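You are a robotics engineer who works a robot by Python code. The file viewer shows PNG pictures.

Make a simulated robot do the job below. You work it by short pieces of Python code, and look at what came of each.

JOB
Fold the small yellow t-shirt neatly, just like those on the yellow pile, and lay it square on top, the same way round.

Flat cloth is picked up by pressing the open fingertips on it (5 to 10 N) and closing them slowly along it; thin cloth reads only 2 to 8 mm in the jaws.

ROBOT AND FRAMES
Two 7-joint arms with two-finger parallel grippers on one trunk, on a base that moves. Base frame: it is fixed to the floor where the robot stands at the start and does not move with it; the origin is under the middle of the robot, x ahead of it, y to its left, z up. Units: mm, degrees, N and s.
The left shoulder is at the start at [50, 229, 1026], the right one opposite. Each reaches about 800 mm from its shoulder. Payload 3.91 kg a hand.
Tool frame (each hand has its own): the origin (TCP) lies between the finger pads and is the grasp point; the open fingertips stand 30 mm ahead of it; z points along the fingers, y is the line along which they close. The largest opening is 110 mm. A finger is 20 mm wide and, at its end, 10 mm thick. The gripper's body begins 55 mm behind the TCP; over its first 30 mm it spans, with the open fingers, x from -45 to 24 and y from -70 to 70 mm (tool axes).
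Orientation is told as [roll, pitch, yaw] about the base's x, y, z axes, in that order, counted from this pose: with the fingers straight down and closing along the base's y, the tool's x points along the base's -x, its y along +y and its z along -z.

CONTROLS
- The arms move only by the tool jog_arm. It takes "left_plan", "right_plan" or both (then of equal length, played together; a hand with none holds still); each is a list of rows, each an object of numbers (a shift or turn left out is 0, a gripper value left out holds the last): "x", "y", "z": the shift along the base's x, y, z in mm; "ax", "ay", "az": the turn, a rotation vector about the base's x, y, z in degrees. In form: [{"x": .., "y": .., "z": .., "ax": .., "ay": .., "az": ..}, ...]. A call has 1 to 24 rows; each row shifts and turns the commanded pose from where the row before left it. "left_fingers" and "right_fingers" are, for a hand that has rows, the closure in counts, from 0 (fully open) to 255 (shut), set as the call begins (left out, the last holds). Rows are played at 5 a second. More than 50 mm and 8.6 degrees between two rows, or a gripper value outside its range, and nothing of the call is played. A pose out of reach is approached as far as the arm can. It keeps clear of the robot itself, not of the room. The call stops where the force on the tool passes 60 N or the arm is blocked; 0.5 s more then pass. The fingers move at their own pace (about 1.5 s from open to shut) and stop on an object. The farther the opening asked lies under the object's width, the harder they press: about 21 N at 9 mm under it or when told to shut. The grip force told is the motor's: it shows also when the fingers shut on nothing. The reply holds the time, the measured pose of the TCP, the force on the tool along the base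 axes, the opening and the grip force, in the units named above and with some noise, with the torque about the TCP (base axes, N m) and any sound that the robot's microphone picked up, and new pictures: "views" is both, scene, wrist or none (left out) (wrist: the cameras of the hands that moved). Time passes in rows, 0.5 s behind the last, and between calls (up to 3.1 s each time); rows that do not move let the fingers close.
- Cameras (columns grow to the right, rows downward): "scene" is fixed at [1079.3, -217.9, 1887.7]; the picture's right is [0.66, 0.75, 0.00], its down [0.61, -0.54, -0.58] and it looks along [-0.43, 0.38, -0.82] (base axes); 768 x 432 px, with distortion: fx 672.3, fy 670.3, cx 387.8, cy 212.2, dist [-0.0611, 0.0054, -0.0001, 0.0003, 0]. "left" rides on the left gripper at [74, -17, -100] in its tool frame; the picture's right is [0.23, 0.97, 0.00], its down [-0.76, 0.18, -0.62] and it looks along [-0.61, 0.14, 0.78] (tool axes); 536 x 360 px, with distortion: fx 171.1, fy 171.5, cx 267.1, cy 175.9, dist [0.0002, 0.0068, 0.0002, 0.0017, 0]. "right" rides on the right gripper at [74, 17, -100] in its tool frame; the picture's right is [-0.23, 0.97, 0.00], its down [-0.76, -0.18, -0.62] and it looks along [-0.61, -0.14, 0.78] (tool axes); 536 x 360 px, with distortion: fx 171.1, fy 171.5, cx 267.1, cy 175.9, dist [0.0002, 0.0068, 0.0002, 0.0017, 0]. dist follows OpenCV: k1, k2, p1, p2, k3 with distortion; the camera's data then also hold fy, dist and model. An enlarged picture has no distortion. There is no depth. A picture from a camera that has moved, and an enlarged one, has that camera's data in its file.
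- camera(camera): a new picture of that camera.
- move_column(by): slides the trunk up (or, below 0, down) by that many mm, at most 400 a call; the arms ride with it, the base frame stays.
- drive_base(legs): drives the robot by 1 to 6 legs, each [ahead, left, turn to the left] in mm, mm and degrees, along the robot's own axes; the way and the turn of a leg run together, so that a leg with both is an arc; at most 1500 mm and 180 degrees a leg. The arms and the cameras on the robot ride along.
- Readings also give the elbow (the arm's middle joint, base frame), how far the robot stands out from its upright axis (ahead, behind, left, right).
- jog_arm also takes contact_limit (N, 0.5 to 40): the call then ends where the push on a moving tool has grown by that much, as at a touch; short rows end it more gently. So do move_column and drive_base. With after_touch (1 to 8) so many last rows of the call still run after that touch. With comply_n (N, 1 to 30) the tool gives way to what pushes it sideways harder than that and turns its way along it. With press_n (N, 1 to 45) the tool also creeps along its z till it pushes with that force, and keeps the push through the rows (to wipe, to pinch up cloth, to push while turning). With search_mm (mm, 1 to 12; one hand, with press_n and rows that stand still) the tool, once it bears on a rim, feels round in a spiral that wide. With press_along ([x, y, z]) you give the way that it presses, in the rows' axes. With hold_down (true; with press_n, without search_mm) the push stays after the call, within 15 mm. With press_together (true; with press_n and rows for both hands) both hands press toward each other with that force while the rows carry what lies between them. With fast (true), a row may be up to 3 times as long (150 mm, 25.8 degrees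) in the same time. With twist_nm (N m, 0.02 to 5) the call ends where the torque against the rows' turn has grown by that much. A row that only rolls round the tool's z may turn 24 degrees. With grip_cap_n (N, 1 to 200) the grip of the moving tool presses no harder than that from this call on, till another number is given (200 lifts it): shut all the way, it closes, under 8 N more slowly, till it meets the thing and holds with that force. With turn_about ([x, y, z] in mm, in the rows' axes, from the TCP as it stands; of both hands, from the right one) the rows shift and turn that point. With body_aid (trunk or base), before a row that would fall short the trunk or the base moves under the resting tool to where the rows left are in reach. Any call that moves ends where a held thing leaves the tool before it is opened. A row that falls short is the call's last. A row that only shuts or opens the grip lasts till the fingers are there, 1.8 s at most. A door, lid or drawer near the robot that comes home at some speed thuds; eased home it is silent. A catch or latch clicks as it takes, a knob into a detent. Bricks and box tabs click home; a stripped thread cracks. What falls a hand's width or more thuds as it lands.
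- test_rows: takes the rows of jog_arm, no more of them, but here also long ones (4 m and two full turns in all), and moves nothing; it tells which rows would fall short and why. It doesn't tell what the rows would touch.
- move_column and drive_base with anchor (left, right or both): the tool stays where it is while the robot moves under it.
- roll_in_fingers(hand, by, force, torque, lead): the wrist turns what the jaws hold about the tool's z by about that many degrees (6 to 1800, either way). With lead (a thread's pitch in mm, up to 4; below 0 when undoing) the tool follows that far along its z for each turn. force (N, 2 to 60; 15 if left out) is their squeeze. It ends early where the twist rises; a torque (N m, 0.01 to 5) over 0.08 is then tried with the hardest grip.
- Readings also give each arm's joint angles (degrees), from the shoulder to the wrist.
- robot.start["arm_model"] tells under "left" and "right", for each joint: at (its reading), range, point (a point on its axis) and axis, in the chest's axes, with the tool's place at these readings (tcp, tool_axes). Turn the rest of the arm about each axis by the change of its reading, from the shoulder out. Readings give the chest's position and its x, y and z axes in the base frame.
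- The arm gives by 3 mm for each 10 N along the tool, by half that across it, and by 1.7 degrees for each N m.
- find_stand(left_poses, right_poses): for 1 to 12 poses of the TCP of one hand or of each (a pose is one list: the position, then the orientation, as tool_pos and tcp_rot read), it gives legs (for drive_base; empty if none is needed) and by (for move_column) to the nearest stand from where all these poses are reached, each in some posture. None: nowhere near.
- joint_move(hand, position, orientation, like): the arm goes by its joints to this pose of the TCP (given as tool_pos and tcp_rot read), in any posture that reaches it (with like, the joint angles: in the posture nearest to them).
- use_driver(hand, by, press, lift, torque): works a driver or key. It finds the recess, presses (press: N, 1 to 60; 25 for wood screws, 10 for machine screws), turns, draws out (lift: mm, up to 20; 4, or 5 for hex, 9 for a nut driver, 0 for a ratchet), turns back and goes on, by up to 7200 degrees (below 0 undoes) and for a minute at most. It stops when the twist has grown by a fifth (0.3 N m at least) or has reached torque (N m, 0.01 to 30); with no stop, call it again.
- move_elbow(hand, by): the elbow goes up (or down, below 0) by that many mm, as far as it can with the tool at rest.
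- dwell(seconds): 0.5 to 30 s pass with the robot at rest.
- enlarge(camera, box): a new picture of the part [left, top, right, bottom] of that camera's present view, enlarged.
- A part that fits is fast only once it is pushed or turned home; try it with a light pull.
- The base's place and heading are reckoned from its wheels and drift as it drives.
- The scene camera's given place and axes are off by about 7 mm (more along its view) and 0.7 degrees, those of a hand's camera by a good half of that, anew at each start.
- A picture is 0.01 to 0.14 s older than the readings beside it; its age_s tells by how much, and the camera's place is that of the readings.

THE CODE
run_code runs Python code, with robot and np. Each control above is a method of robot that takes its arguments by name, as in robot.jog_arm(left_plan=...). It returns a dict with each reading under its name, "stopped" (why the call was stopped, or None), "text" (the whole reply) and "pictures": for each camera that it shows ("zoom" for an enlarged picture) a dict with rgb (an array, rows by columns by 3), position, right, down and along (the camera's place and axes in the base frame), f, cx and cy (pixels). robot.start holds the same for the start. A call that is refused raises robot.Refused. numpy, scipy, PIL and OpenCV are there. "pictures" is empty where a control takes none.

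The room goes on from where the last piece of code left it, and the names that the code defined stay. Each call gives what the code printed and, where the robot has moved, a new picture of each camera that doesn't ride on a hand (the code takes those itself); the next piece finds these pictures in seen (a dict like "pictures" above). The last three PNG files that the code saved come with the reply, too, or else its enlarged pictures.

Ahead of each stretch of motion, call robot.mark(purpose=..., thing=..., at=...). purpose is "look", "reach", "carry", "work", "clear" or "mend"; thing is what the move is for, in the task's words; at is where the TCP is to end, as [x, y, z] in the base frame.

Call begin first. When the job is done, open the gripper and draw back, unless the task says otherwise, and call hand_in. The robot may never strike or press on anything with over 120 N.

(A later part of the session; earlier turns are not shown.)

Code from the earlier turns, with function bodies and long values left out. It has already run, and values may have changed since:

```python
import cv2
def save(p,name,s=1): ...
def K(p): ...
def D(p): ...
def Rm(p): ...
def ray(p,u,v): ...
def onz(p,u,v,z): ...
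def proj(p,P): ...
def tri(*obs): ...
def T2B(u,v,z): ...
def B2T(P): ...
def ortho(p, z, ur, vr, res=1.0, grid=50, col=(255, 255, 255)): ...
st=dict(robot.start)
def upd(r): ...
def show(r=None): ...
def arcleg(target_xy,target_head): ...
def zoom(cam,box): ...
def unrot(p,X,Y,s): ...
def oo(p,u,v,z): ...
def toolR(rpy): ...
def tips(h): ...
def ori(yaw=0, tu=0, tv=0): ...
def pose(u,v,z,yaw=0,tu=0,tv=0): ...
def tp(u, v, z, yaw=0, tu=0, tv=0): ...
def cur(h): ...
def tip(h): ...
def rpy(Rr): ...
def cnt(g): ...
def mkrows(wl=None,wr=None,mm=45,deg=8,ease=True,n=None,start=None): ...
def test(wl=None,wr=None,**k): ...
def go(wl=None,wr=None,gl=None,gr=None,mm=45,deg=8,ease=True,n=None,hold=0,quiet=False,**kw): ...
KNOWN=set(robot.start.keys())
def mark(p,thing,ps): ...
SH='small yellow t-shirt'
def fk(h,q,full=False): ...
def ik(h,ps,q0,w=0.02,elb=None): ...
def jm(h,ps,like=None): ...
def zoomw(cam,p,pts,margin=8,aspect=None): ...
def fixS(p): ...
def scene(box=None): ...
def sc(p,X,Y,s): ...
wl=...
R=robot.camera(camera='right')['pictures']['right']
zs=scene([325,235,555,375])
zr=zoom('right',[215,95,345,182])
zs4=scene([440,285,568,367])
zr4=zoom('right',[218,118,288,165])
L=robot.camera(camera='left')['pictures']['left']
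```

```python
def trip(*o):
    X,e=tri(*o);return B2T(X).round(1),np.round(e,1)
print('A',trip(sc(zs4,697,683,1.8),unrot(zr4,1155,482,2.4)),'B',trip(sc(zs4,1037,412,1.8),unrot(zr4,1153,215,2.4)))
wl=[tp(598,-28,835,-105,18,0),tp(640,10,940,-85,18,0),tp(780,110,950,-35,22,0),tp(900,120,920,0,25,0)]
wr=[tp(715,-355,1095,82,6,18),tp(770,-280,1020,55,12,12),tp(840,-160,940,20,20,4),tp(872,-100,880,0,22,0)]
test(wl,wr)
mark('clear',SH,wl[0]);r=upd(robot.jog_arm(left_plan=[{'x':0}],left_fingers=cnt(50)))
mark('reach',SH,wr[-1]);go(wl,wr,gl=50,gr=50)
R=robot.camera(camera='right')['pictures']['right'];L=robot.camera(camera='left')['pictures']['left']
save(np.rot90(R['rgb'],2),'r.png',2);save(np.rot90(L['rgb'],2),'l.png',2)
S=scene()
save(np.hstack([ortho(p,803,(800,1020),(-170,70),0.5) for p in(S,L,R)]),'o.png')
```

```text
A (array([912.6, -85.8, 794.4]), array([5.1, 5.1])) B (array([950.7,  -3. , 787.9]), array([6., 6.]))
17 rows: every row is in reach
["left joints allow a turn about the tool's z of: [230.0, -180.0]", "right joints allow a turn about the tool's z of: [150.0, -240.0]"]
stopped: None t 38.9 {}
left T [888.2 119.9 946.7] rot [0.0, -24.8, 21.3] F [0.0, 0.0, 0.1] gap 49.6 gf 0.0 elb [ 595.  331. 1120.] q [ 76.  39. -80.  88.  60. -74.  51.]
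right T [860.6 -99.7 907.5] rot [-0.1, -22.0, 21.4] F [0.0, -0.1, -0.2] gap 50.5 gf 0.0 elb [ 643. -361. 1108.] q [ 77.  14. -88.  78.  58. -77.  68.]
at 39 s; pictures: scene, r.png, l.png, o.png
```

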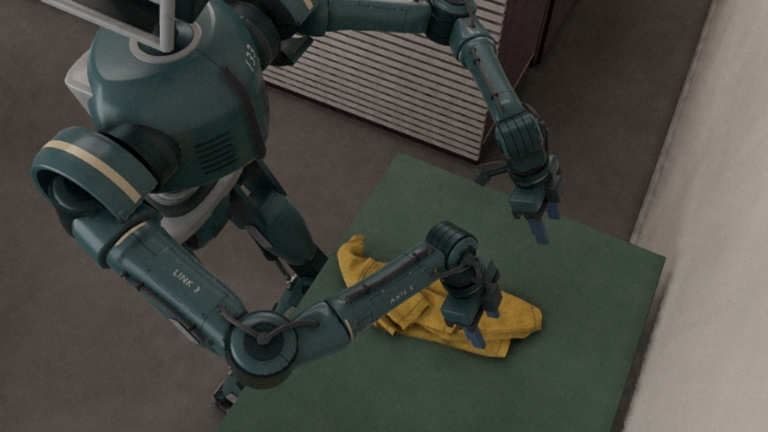

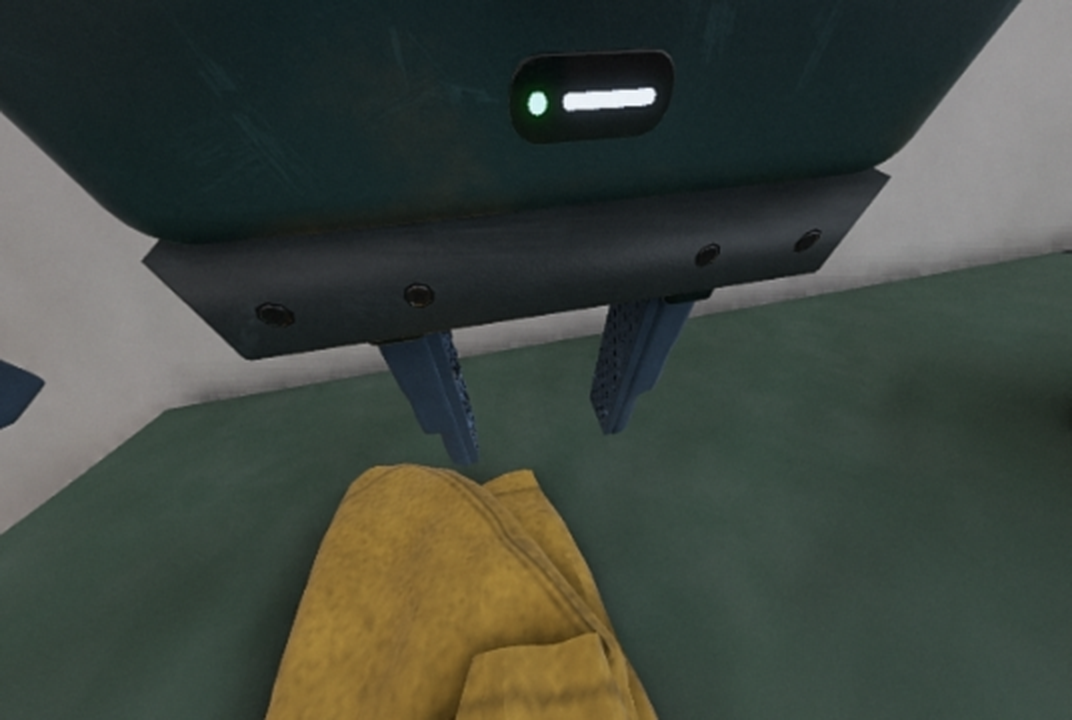

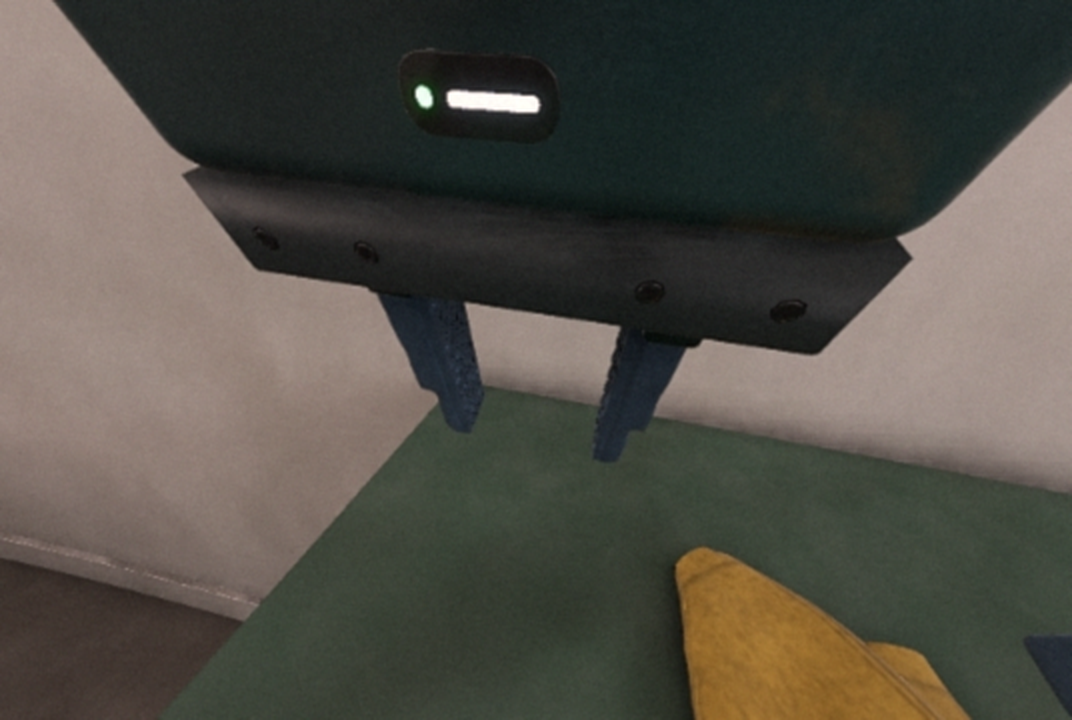

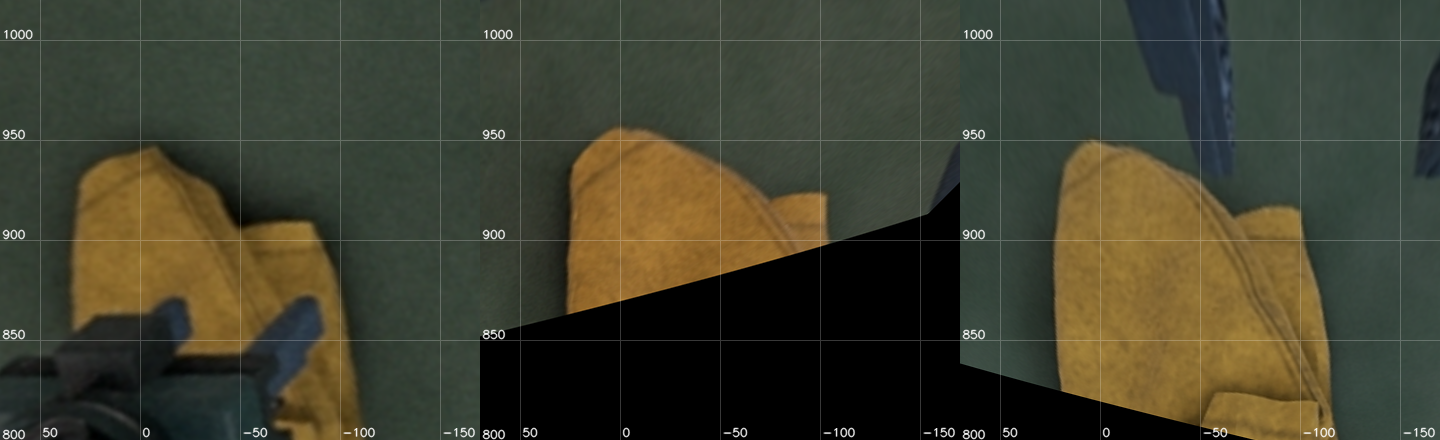

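```python
def extra(r): return [l for l in r['text'].split('\n') if l.split(':')[0] not in KNOWN and 'allow a turn' not in l]
def pinch(hands,f=6,n1=3,n2=7):
    a={h+'_plan':[{'x':0}]*n1 for h in hands}
    r=upd(robot.jog_arm(**a,press_n=f,press_along=[0,0,-1]));print('press',r['stopped'],extra(r),[(h,tip(h).round(1),st[h+'_ft_force']) for h in hands])
    a={h+'_plan':[{'x':0}]*n2 for h in hands};a.update({h+'_fingers':255 for h in hands})
    r=upd(robot.jog_arm(**a,press_n=f,press_along=[0,0,-1]));print('close',r['stopped'],extra(r),[(h,tip(h).round(1),st[h+'_ft_force'],st[h+'_finger_gap'],st[h+'_grip_force']) for h in hands])
    return r
def cams(*hs,s=2):
    out=[]
    for h in hs:
        p=robot.camera(camera=h)['pictures'][h];save(np.rot90(p['rgb'],2),h[0]+'.png',s);out.append(p)
    return out
wr=[tp(897,-106,840,0,20,0),tp(900,-103,818,0,20,0),tp(899,-93,811,0,20,0)]
mark('reach',SH,wr[-1]);go(None,wr,gr=38,mm=16)
z=zoom('right',[188,90,348,198]);save(np.rot90(z['rgb'],2),'a.png',2)
zs=scene([455,300,585,375]);im=zs['rgb'].copy()
for q in proj(zs,tips('right')): cv2.circle(im,(int(round(q[0])),int(round(q[1]))),2,(255,0,0),-1)
save(im,'b.png',1.5)
```

```text
["right joints allow a turn about the tool's z of: [150.0, -230.0]"]
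stopped: None t 40.7 {}
left T [887.9 120.1 947. ] rot [0.0, -24.8, 21.2] F [-0.1, -0.1, 0.0] gap 49.6 gf 0.1 elb [ 595.  331. 1120.] q [ 76.  39. -80.  88.  60. -74.  51.]
right T [888.9 -93.7 839.3] rot [-0.1, -20.1, 21.4] F [0.1, 0.0, 0.1] gap 37.5 gf 0.1 elb [ 639. -323. 1076.] q [ 71.   7. -89.  61.  56. -69.  60.]
at 41 s; pictures: scene, a.png, b.png
```

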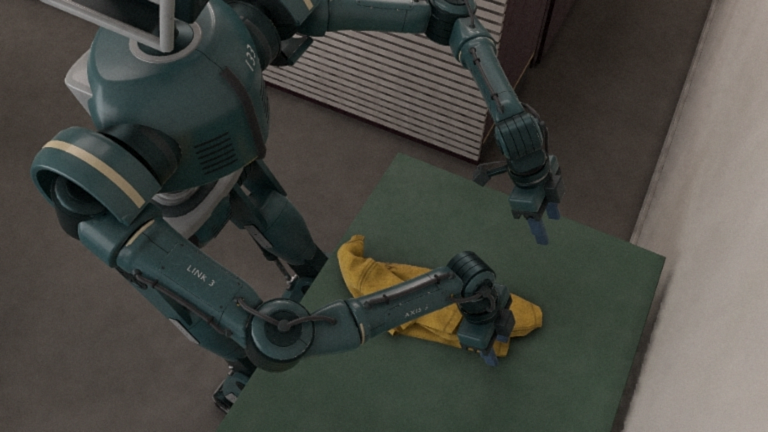

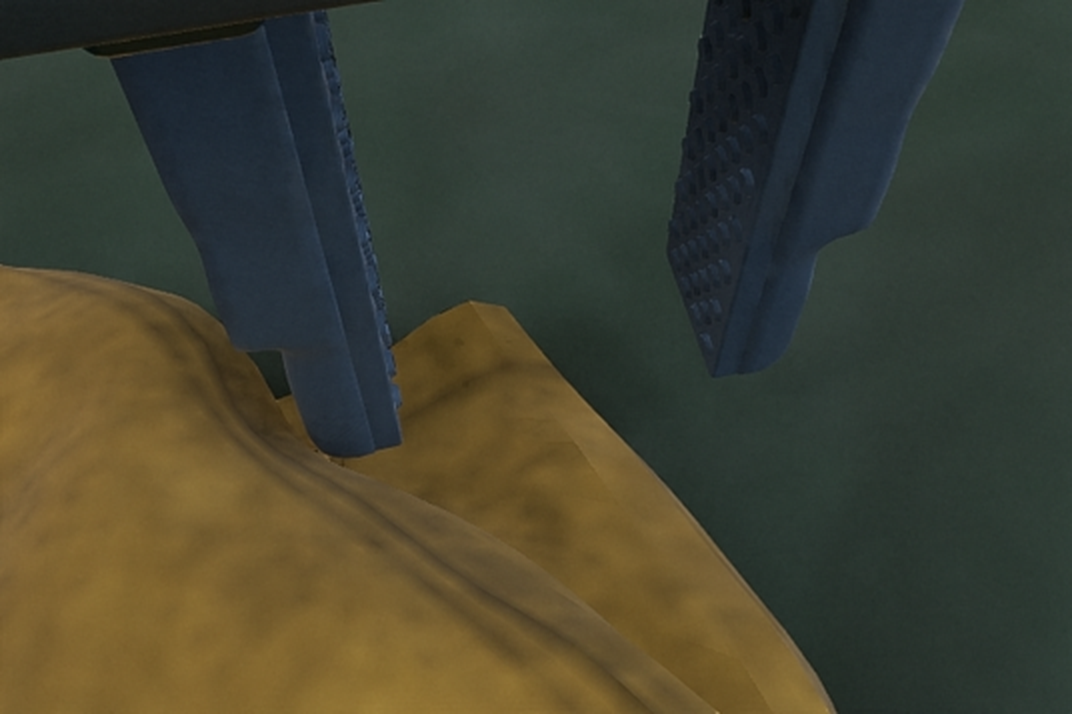

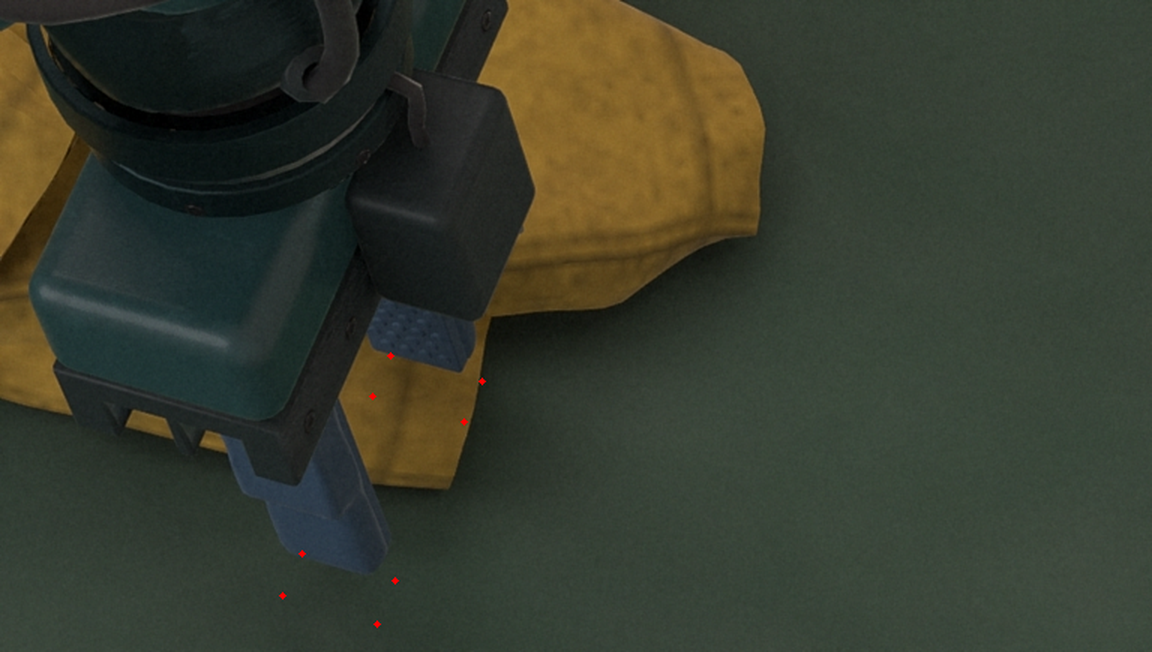

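```python
mark('reach',SH,tp(899,-93,804,0,20,0))
pinch(['right'])
z=zoom('right',[188,90,348,198]);save(np.rot90(z['rgb'],2),'a.png',2)
zs=scene([455,300,585,375]);save(zs,'b.png',1.5)
```

```text
press None ['left_mean force: [-0.07, 0.1, 0.0]', 'right_mean force: [0.17, -0.07, 1.19]'] [('right', array([899.7, -93.5, 805.6]), [-0.1, -0.7, 3.3])]
close None ['left_mean force: [-0.08, 0.12, -0.02]', 'right_mean force: [-0.14, -0.7, 5.73]'] [('right', array([899.5, -92.8, 803.3]), [-0.2, -0.7, 5.8], 2.4, 21.4)]
at 44 s; pictures: scene, a.png, b.png
```

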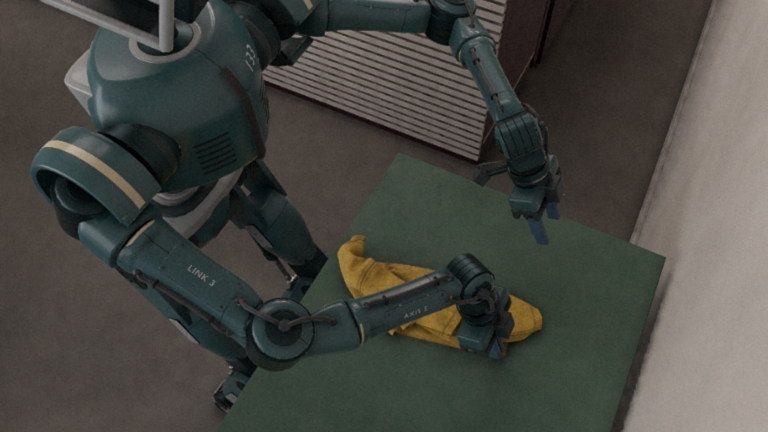

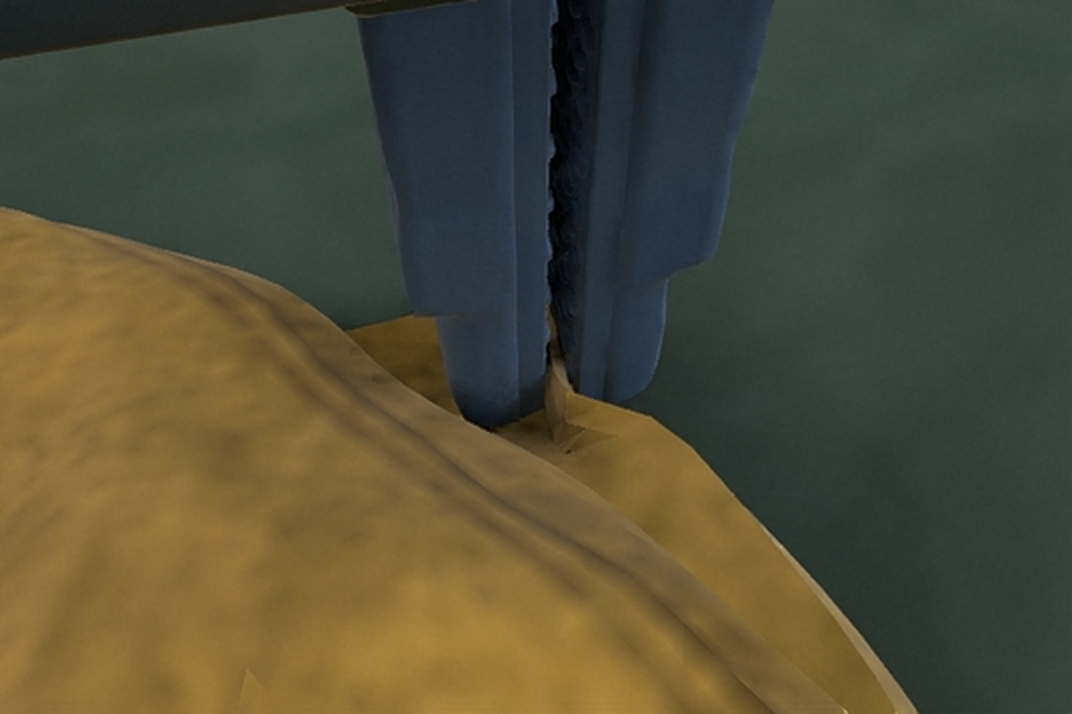

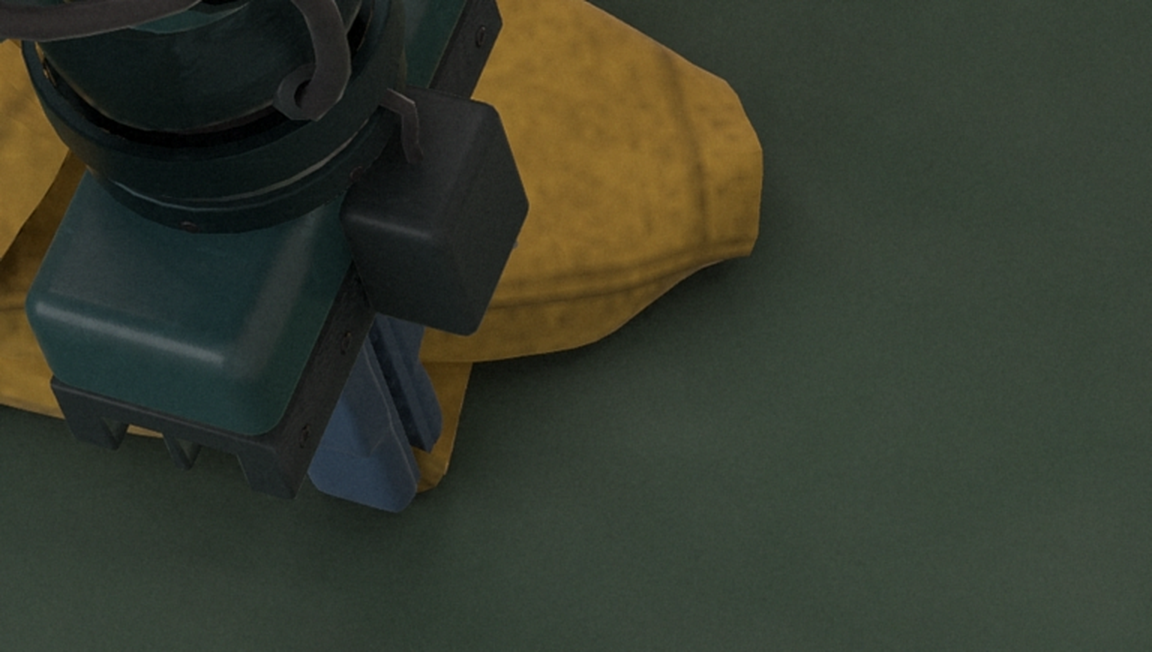

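```python
wr=[tp(899,-105,812,0,20,4),tp(897,-160,818,0,20,18)]
wl=[tp(910,60,905,0,25,0),tp(915,-10,870,0,25,0)]
mark('reach',SH,wl[-1]);go(wl,wr,gl=50,mm=25)
L,R=cams('left','right')
zs=scene([440,270,600,380]);save(zs,'s.png',1.5)
```

```text
["left joints allow a turn about the tool's z of: [240.0, -160.0]", "right joints allow a turn about the tool's z of: [170.0, -220.0]"]
stopped: None t 46.2 {}
left T [902.6  -9.1 896.8] rot [0.1, -24.8, 21.2] F [0.0, -0.2, -0.1] gap 49.6 gf 0.1 elb [ 638.  226. 1093.] q [ 74.  17. -84.  73.  53. -73.  59.]
right T [ 887.  -169.8  841.9] rot [18.7, -19.5, 18.1] F [-0.2, 0.3, -0.1] gap 2.4 gf 20.7 elb [ 605. -428. 1058.] q [ 65.  27. -80.  74.  67. -56.  47.]
at 46 s; pictures: scene, l.png, r.png, s.png
```

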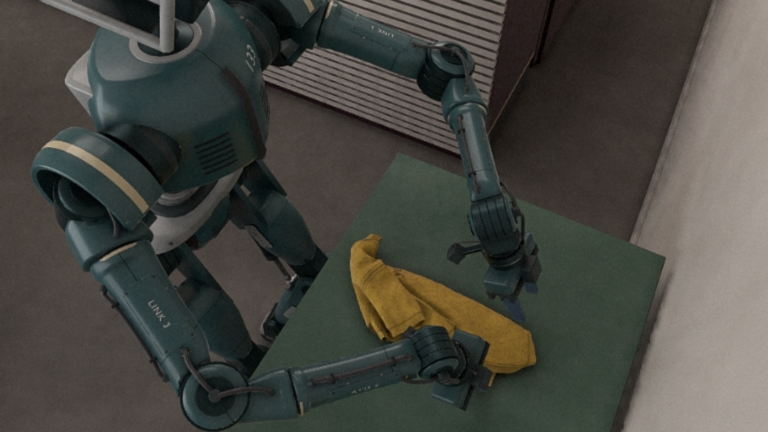

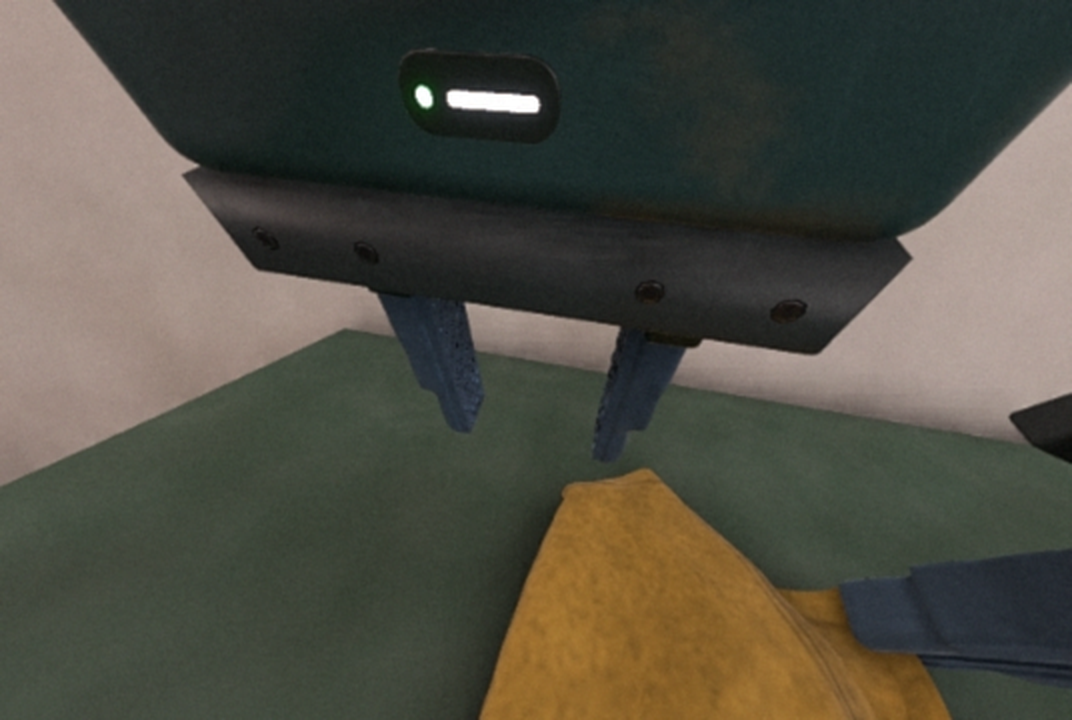

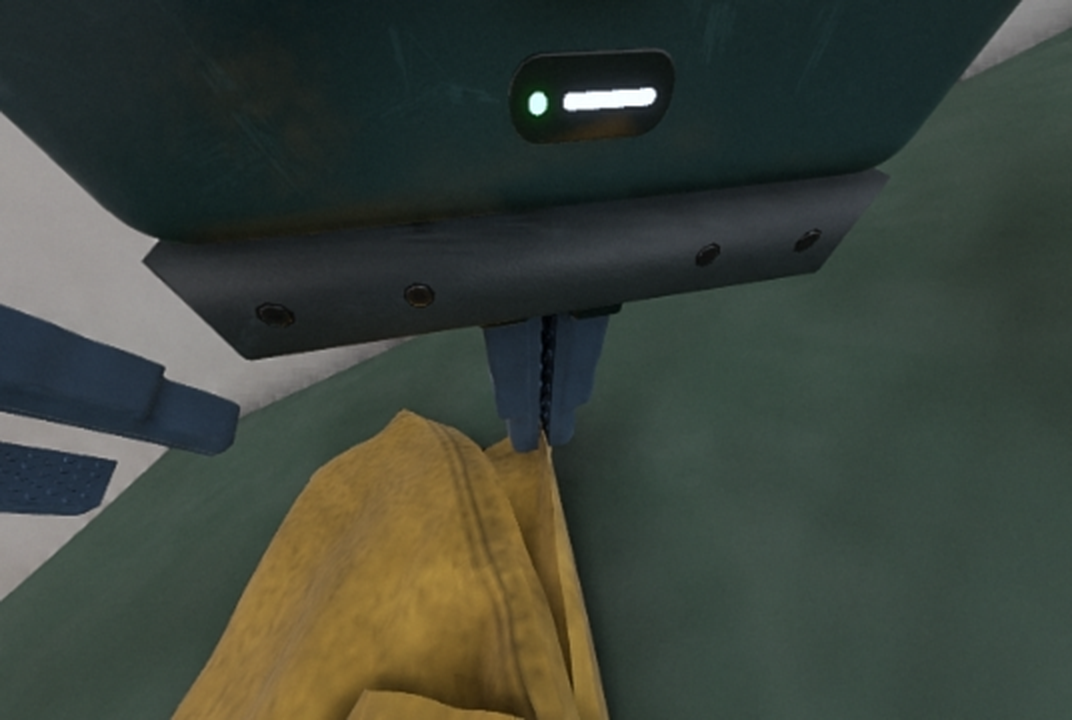

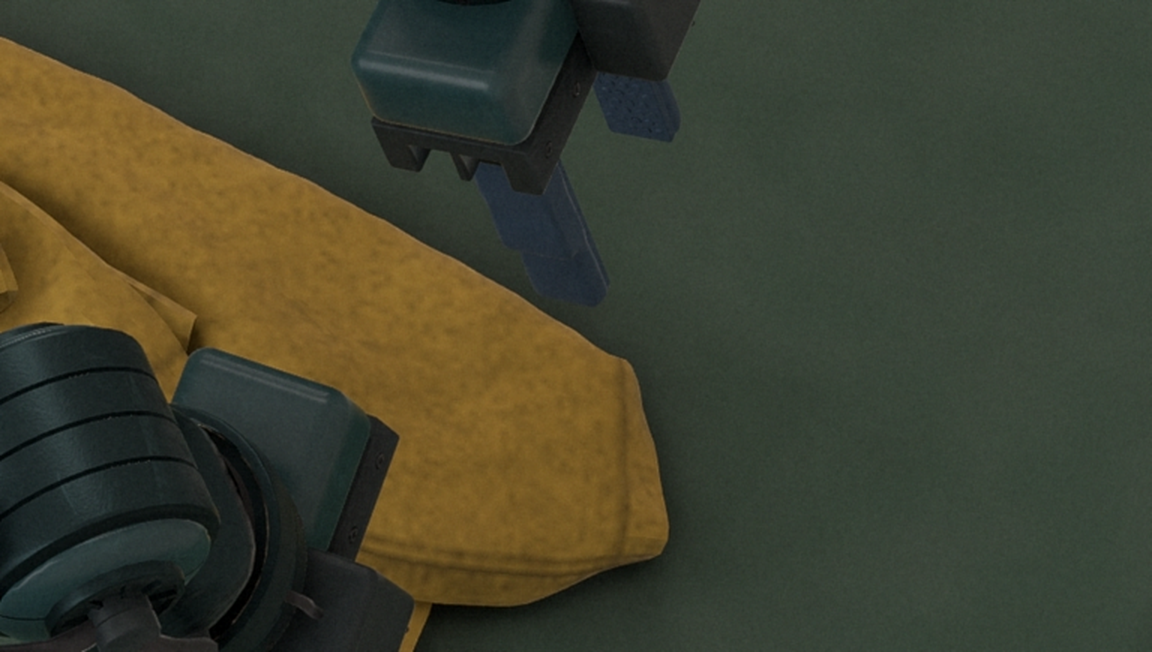

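```python
print(trip(unrot(L,648,468,2),unrot(R,405,409,2)),trip(unrot(L,648,468,2),sc(zs,665,550,1.5)),trip(unrot(R,405,409,2),sc(zs,665,550,1.5)))
zl=zoom('left',[110,60,290,180]);zr=zoom('right',[240,90,400,197])
save(np.hstack([ortho(p,808,(860,1000),(-190,-10),0.35) for p in(zs,zl,zr)]),'o.png')
def handpts(ps,gap):
    P,Rr=ps;out=[]
    def box(x0,x1,y0,y1,z0,z1,d=10):
        g=np.stack(np.meshgrid(np.linspace(x0,x1,max(2,int((x1-x0)/d)+1)),np.linspace(y0,y1,max(2,int((y1-y0)/d)+1)),np.linspace(z0,z1,max(2,int((z1-z0)/d)+1))),-1).reshape(-1,3);out.append(g)
    for s in(-1,1): box(-10,10,*sorted((s*gap/2,s*(gap/2+14))),-55,30)
    box(-24,24,-62,62,-115,-55);box(-48,-24,-22,22,-110,-55);box(-40,40,-40,40,-230,-115);box(24,92,-35,35,-125,-90)
    return np.vstack(out)@Rr.T+P
from scipy.spatial import cKDTree
def clear(pl,pr,gl=40,gr=3): return cKDTree(handpts(pl,gl)).query(handpts(pr,gr))[0].min()
for c in [(0,28,0),(0,28,-10),(-20,28,-10),(20,28,-10)]:
    p=tp(945,-83,806,*c);print(c,round(clear(p,cur('right'))),round(clear(p,tp(897,-160,818,0,20,32))),ik('left',p,np.array(st['left_joint angles']))[0].round())
```

```text
(array([971.8, -76.8, 804.1]), array([3.1, 3.1])) (array([962.1, -76.1, 814.6]), array([2., 2.])) (array([961.8, -77.6, 807.2]), array([2.9, 2.9]))
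(0, 28, 0) 3 8 [ 69.  -1. -87.  47.  48. -61.  58.]
(0, 28, -10) 4 27 [ 67.   5. -83.  53.  52. -55.  55.]
(-20, 28, -10) 2 26 [ 68.   6. -86.  53.  54. -53.  37.]
(20, 28, -10) 2 26 [ 65.   5. -80.  53.  49. -56.  74.]
at 46 s; pictures: o.png
```

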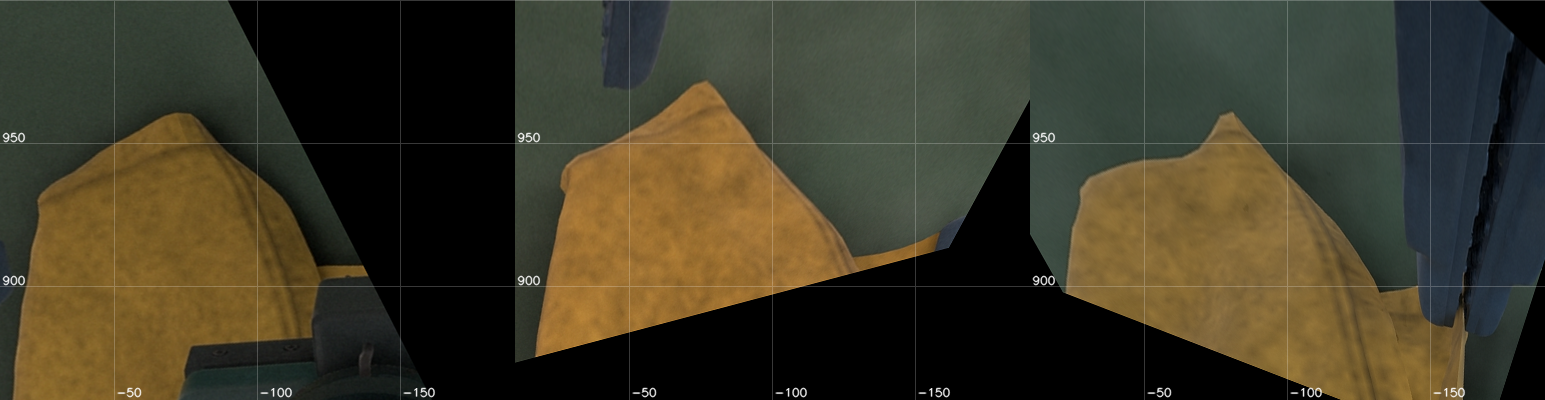

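```python
pl=tp(949,-80,813,12,27,-4);pr=tp(885,-165,824,0,16,38)
print(clear(tp(949,-80,803,12,27,-4),pr,46))
wl=[tp(935,-45,862,5,26,-3),tp(948,-77,838,12,27,-4),pl];wr=[tp(890,-163,822,0,18,32),tp(886,-165,824,0,16,37),pr]
rr=test(wl,wr,mm=20)
if 'every row' in rr['text']:
    mark('reach',SH,pl);go(wl,wr,gl=46,mm=20)
    z=zoom('left',[188,90,348,198]);save(np.rot90(z['rgb'],2),'a.png',2)
    zs=scene([470,310,600,385]);im=zs['rgb'].copy()
    for q in proj(zs,tips('left')): cv2.circle(im,(int(round(q[0])),int(round(q[1]))),2,(255,0,0),-1)
    save(im,'b.png',1.5);cams('right')
```

```text
33.14691708715185
7 rows: every row is in reach
["left joints allow a turn about the tool's z of: [240.0, -130.0]", "right joints allow a turn about the tool's z of: [150.0, -190.0]"]
stopped: None t 48.2 {}
left T [935.5 -78.7 839.9] rot [-10.5, -25.7, 35.9] F [-0.3, -0.3, 0.2] gap 46.6 gf 0.0 elb [ 637.  140. 1063.] q [ 68.   2. -82.  49.  49. -60.  67.]
right T [ 877.2 -182.8  846.7] rot [38.9, -14.4, 16.1] F [-0.2, 0.3, -0.1] gap 2.3 gf 20.8 elb [ 579. -456. 1037.] q [ 58.  33. -70.  71.  92. -50.  24.]
at 48 s; pictures: scene, a.png, b.png, r.png
```

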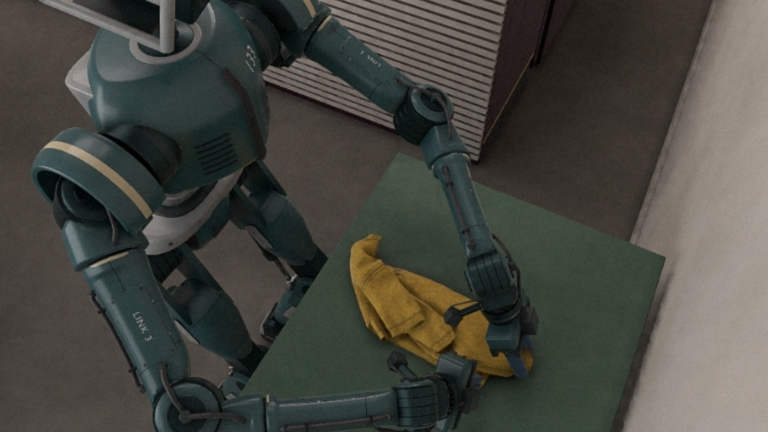

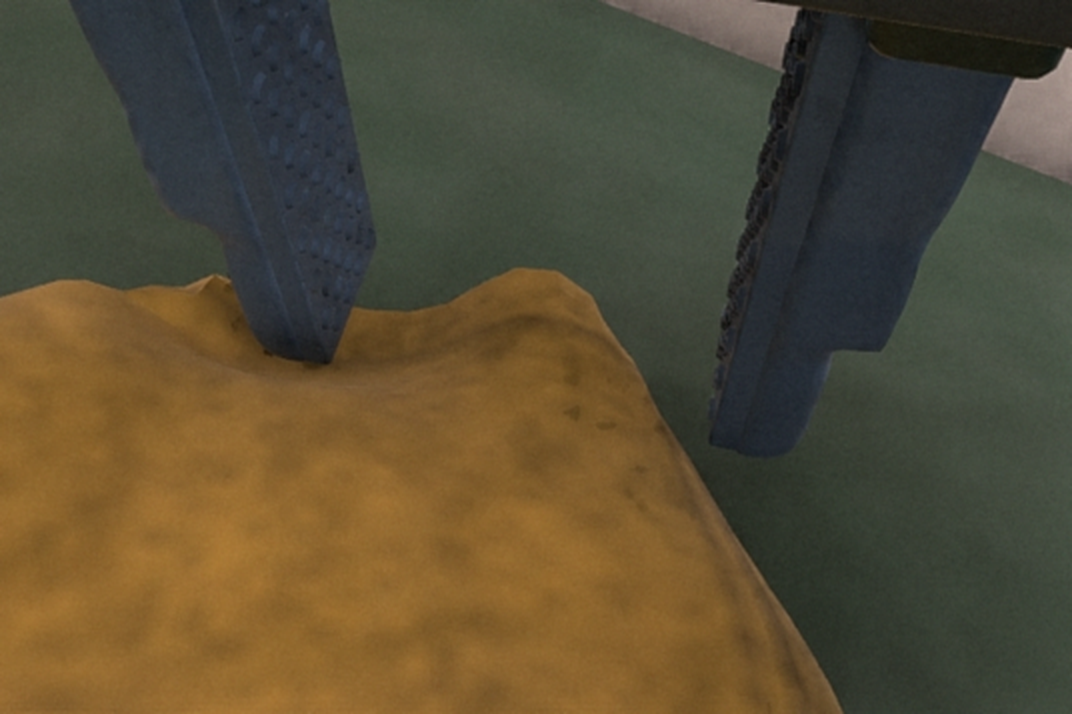

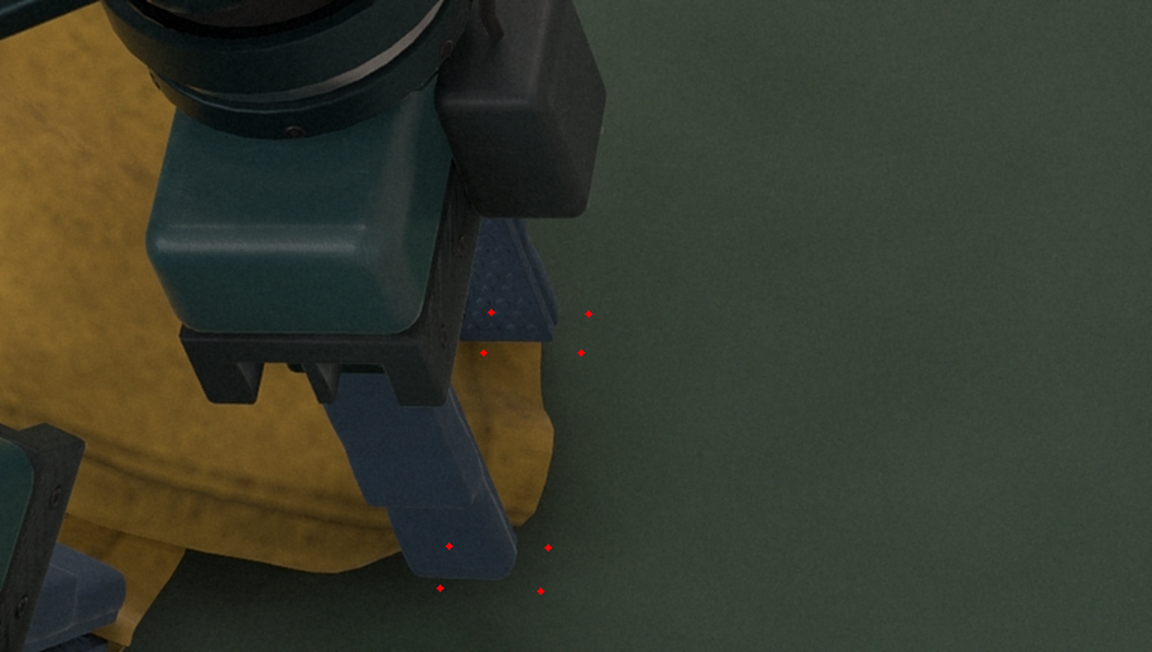

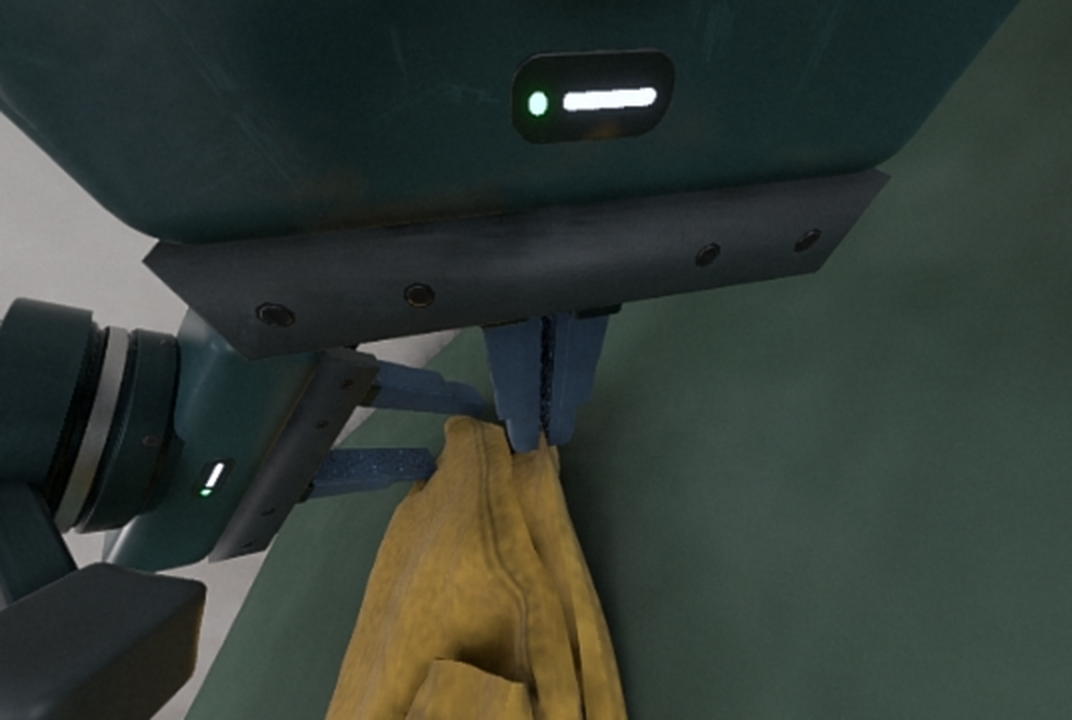

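```python
SOFF=T2B(20.5,1.5,0)
mark('reach',SH,tp(949,-80,806,12,27,-4))
pinch(['left'],f=5,n1=3)
z=zoom('left',[188,90,348,198]);save(np.rot90(z['rgb'],2),'a.png',2)
zs=scene([470,310,600,385]);save(zs,'b.png',1.5)
```

```text
press None ['left_mean force: [-0.09, -0.23, 1.61]', 'right_mean force: [-0.07, 0.31, -0.09]'] [('left', array([949.3, -80.5, 811.1]), [-0.4, 0.0, 4.5])]
close None ['left_mean force: [-0.63, 0.09, 4.97]', 'right_mean force: [-0.04, 0.29, -0.08]'] [('left', array([949.5, -80.6, 807.8]), [-0.7, 0.2, 4.7], 3.9, 21.2)]
at 52 s; pictures: scene, a.png, b.png
```

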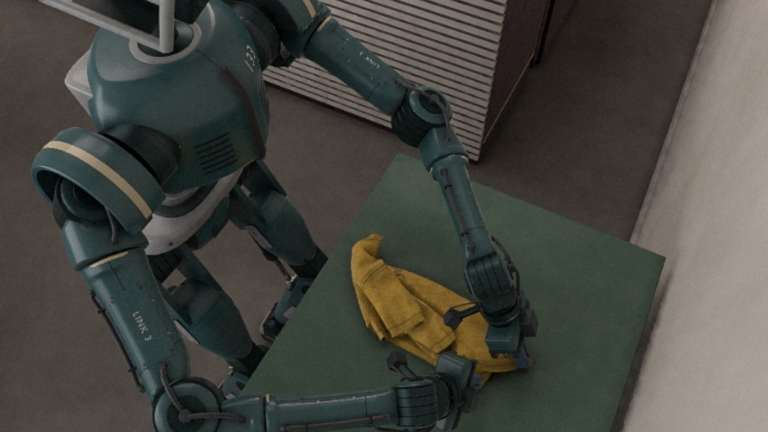

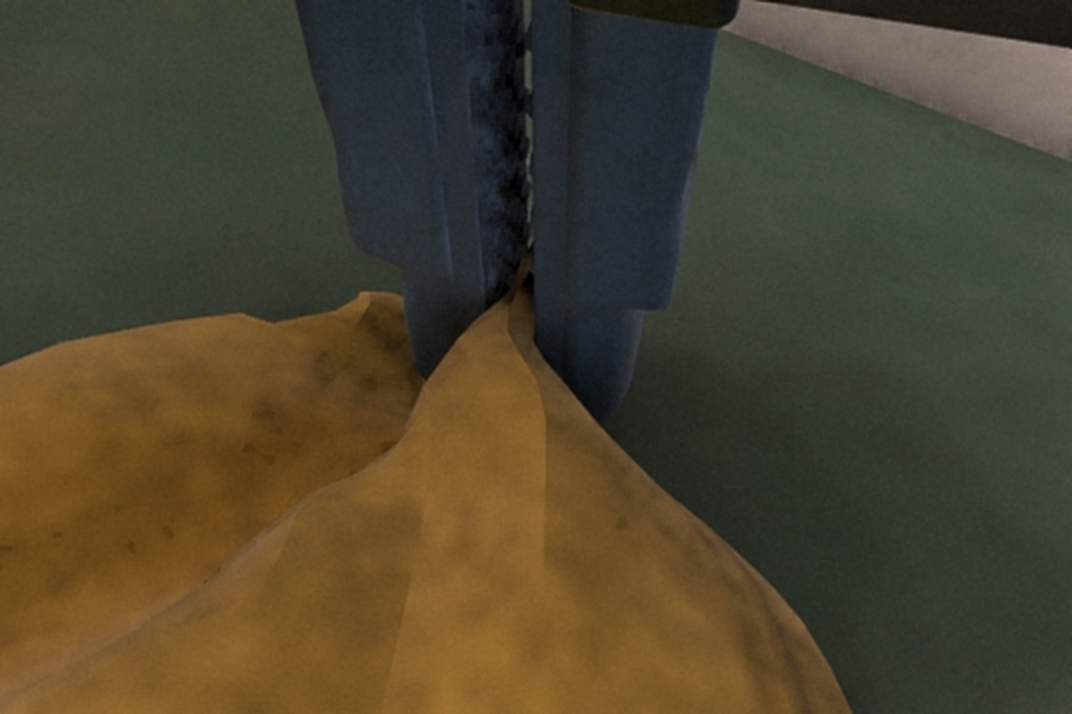

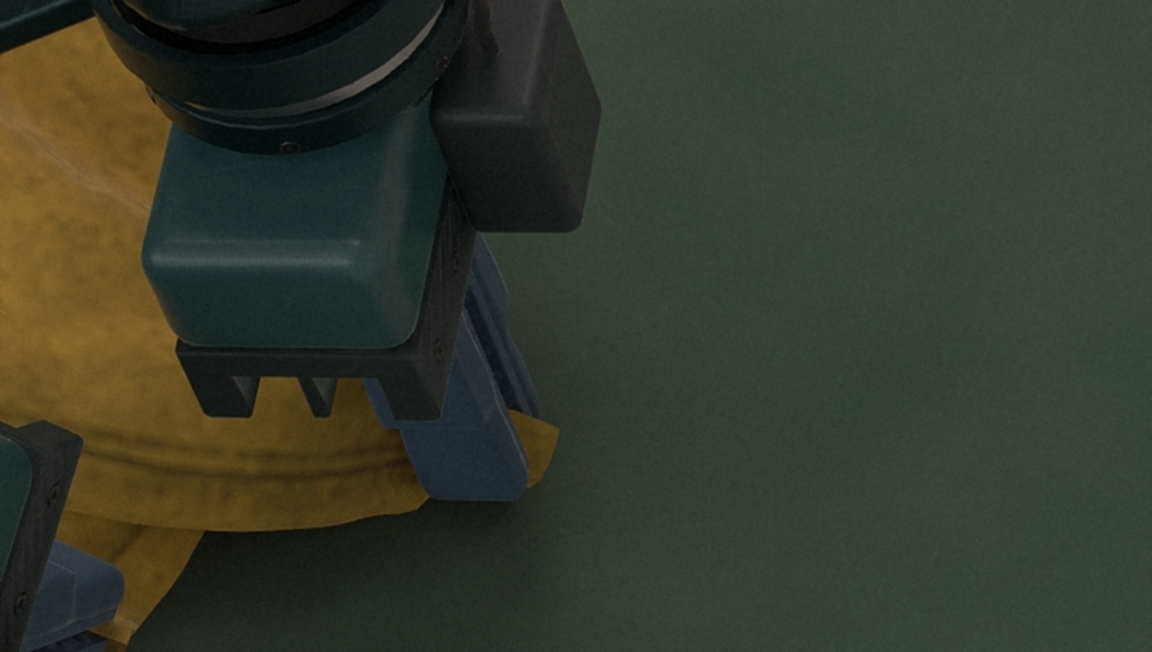

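```python
wl=[tp(935,-40,860,6,28,-4),tp(880,50,1000,0,33,-8),tp(830,70,1170,0,45,-12),tp(800,75,1320,0,55,-15)]
wr=[tp(890,-170,865,0,22,30),tp(870,-168,1000,0,32,16),tp(830,-165,1170,0,45,12),tp(800,-165,1320,0,55,15)]
rr=test(wl,wr,mm=38)
if 'every row' in rr['text']:
    mark('work',SH,wl[-1]);go(wl,wr,mm=38)
    cams('left','right')
    zs=scene([250,60,700,400]);save(zs,'s.png',1.8)
```

```text
17 rows: every row is in reach
["left joints allow a turn about the tool's z of: [230.0, -120.0]", "right joints allow a turn about the tool's z of: [110.0, -240.0]"]
stopped: None t 56.3 {}
left T [ 775.8   81.9 1334.9] rot [-22.5, -53.9, 33.0] F [0.3, -0.2, 0.2] gap 3.9 gf 20.9 elb [ 569.  355. 1254.] q [107.  44. -56. 110.  73. -92.  63.]
right T [ 775.9 -172.6 1335.2] rot [22.2, -54.5, 9.9] F [0.1, 0.5, -0.7] gap 2.3 gf 21.0 elb [ 593. -465. 1273.] q [109.  34. -60. 108.  69. -93.  70.]
at 59 s; pictures: scene, l.png, r.png, s.png
```

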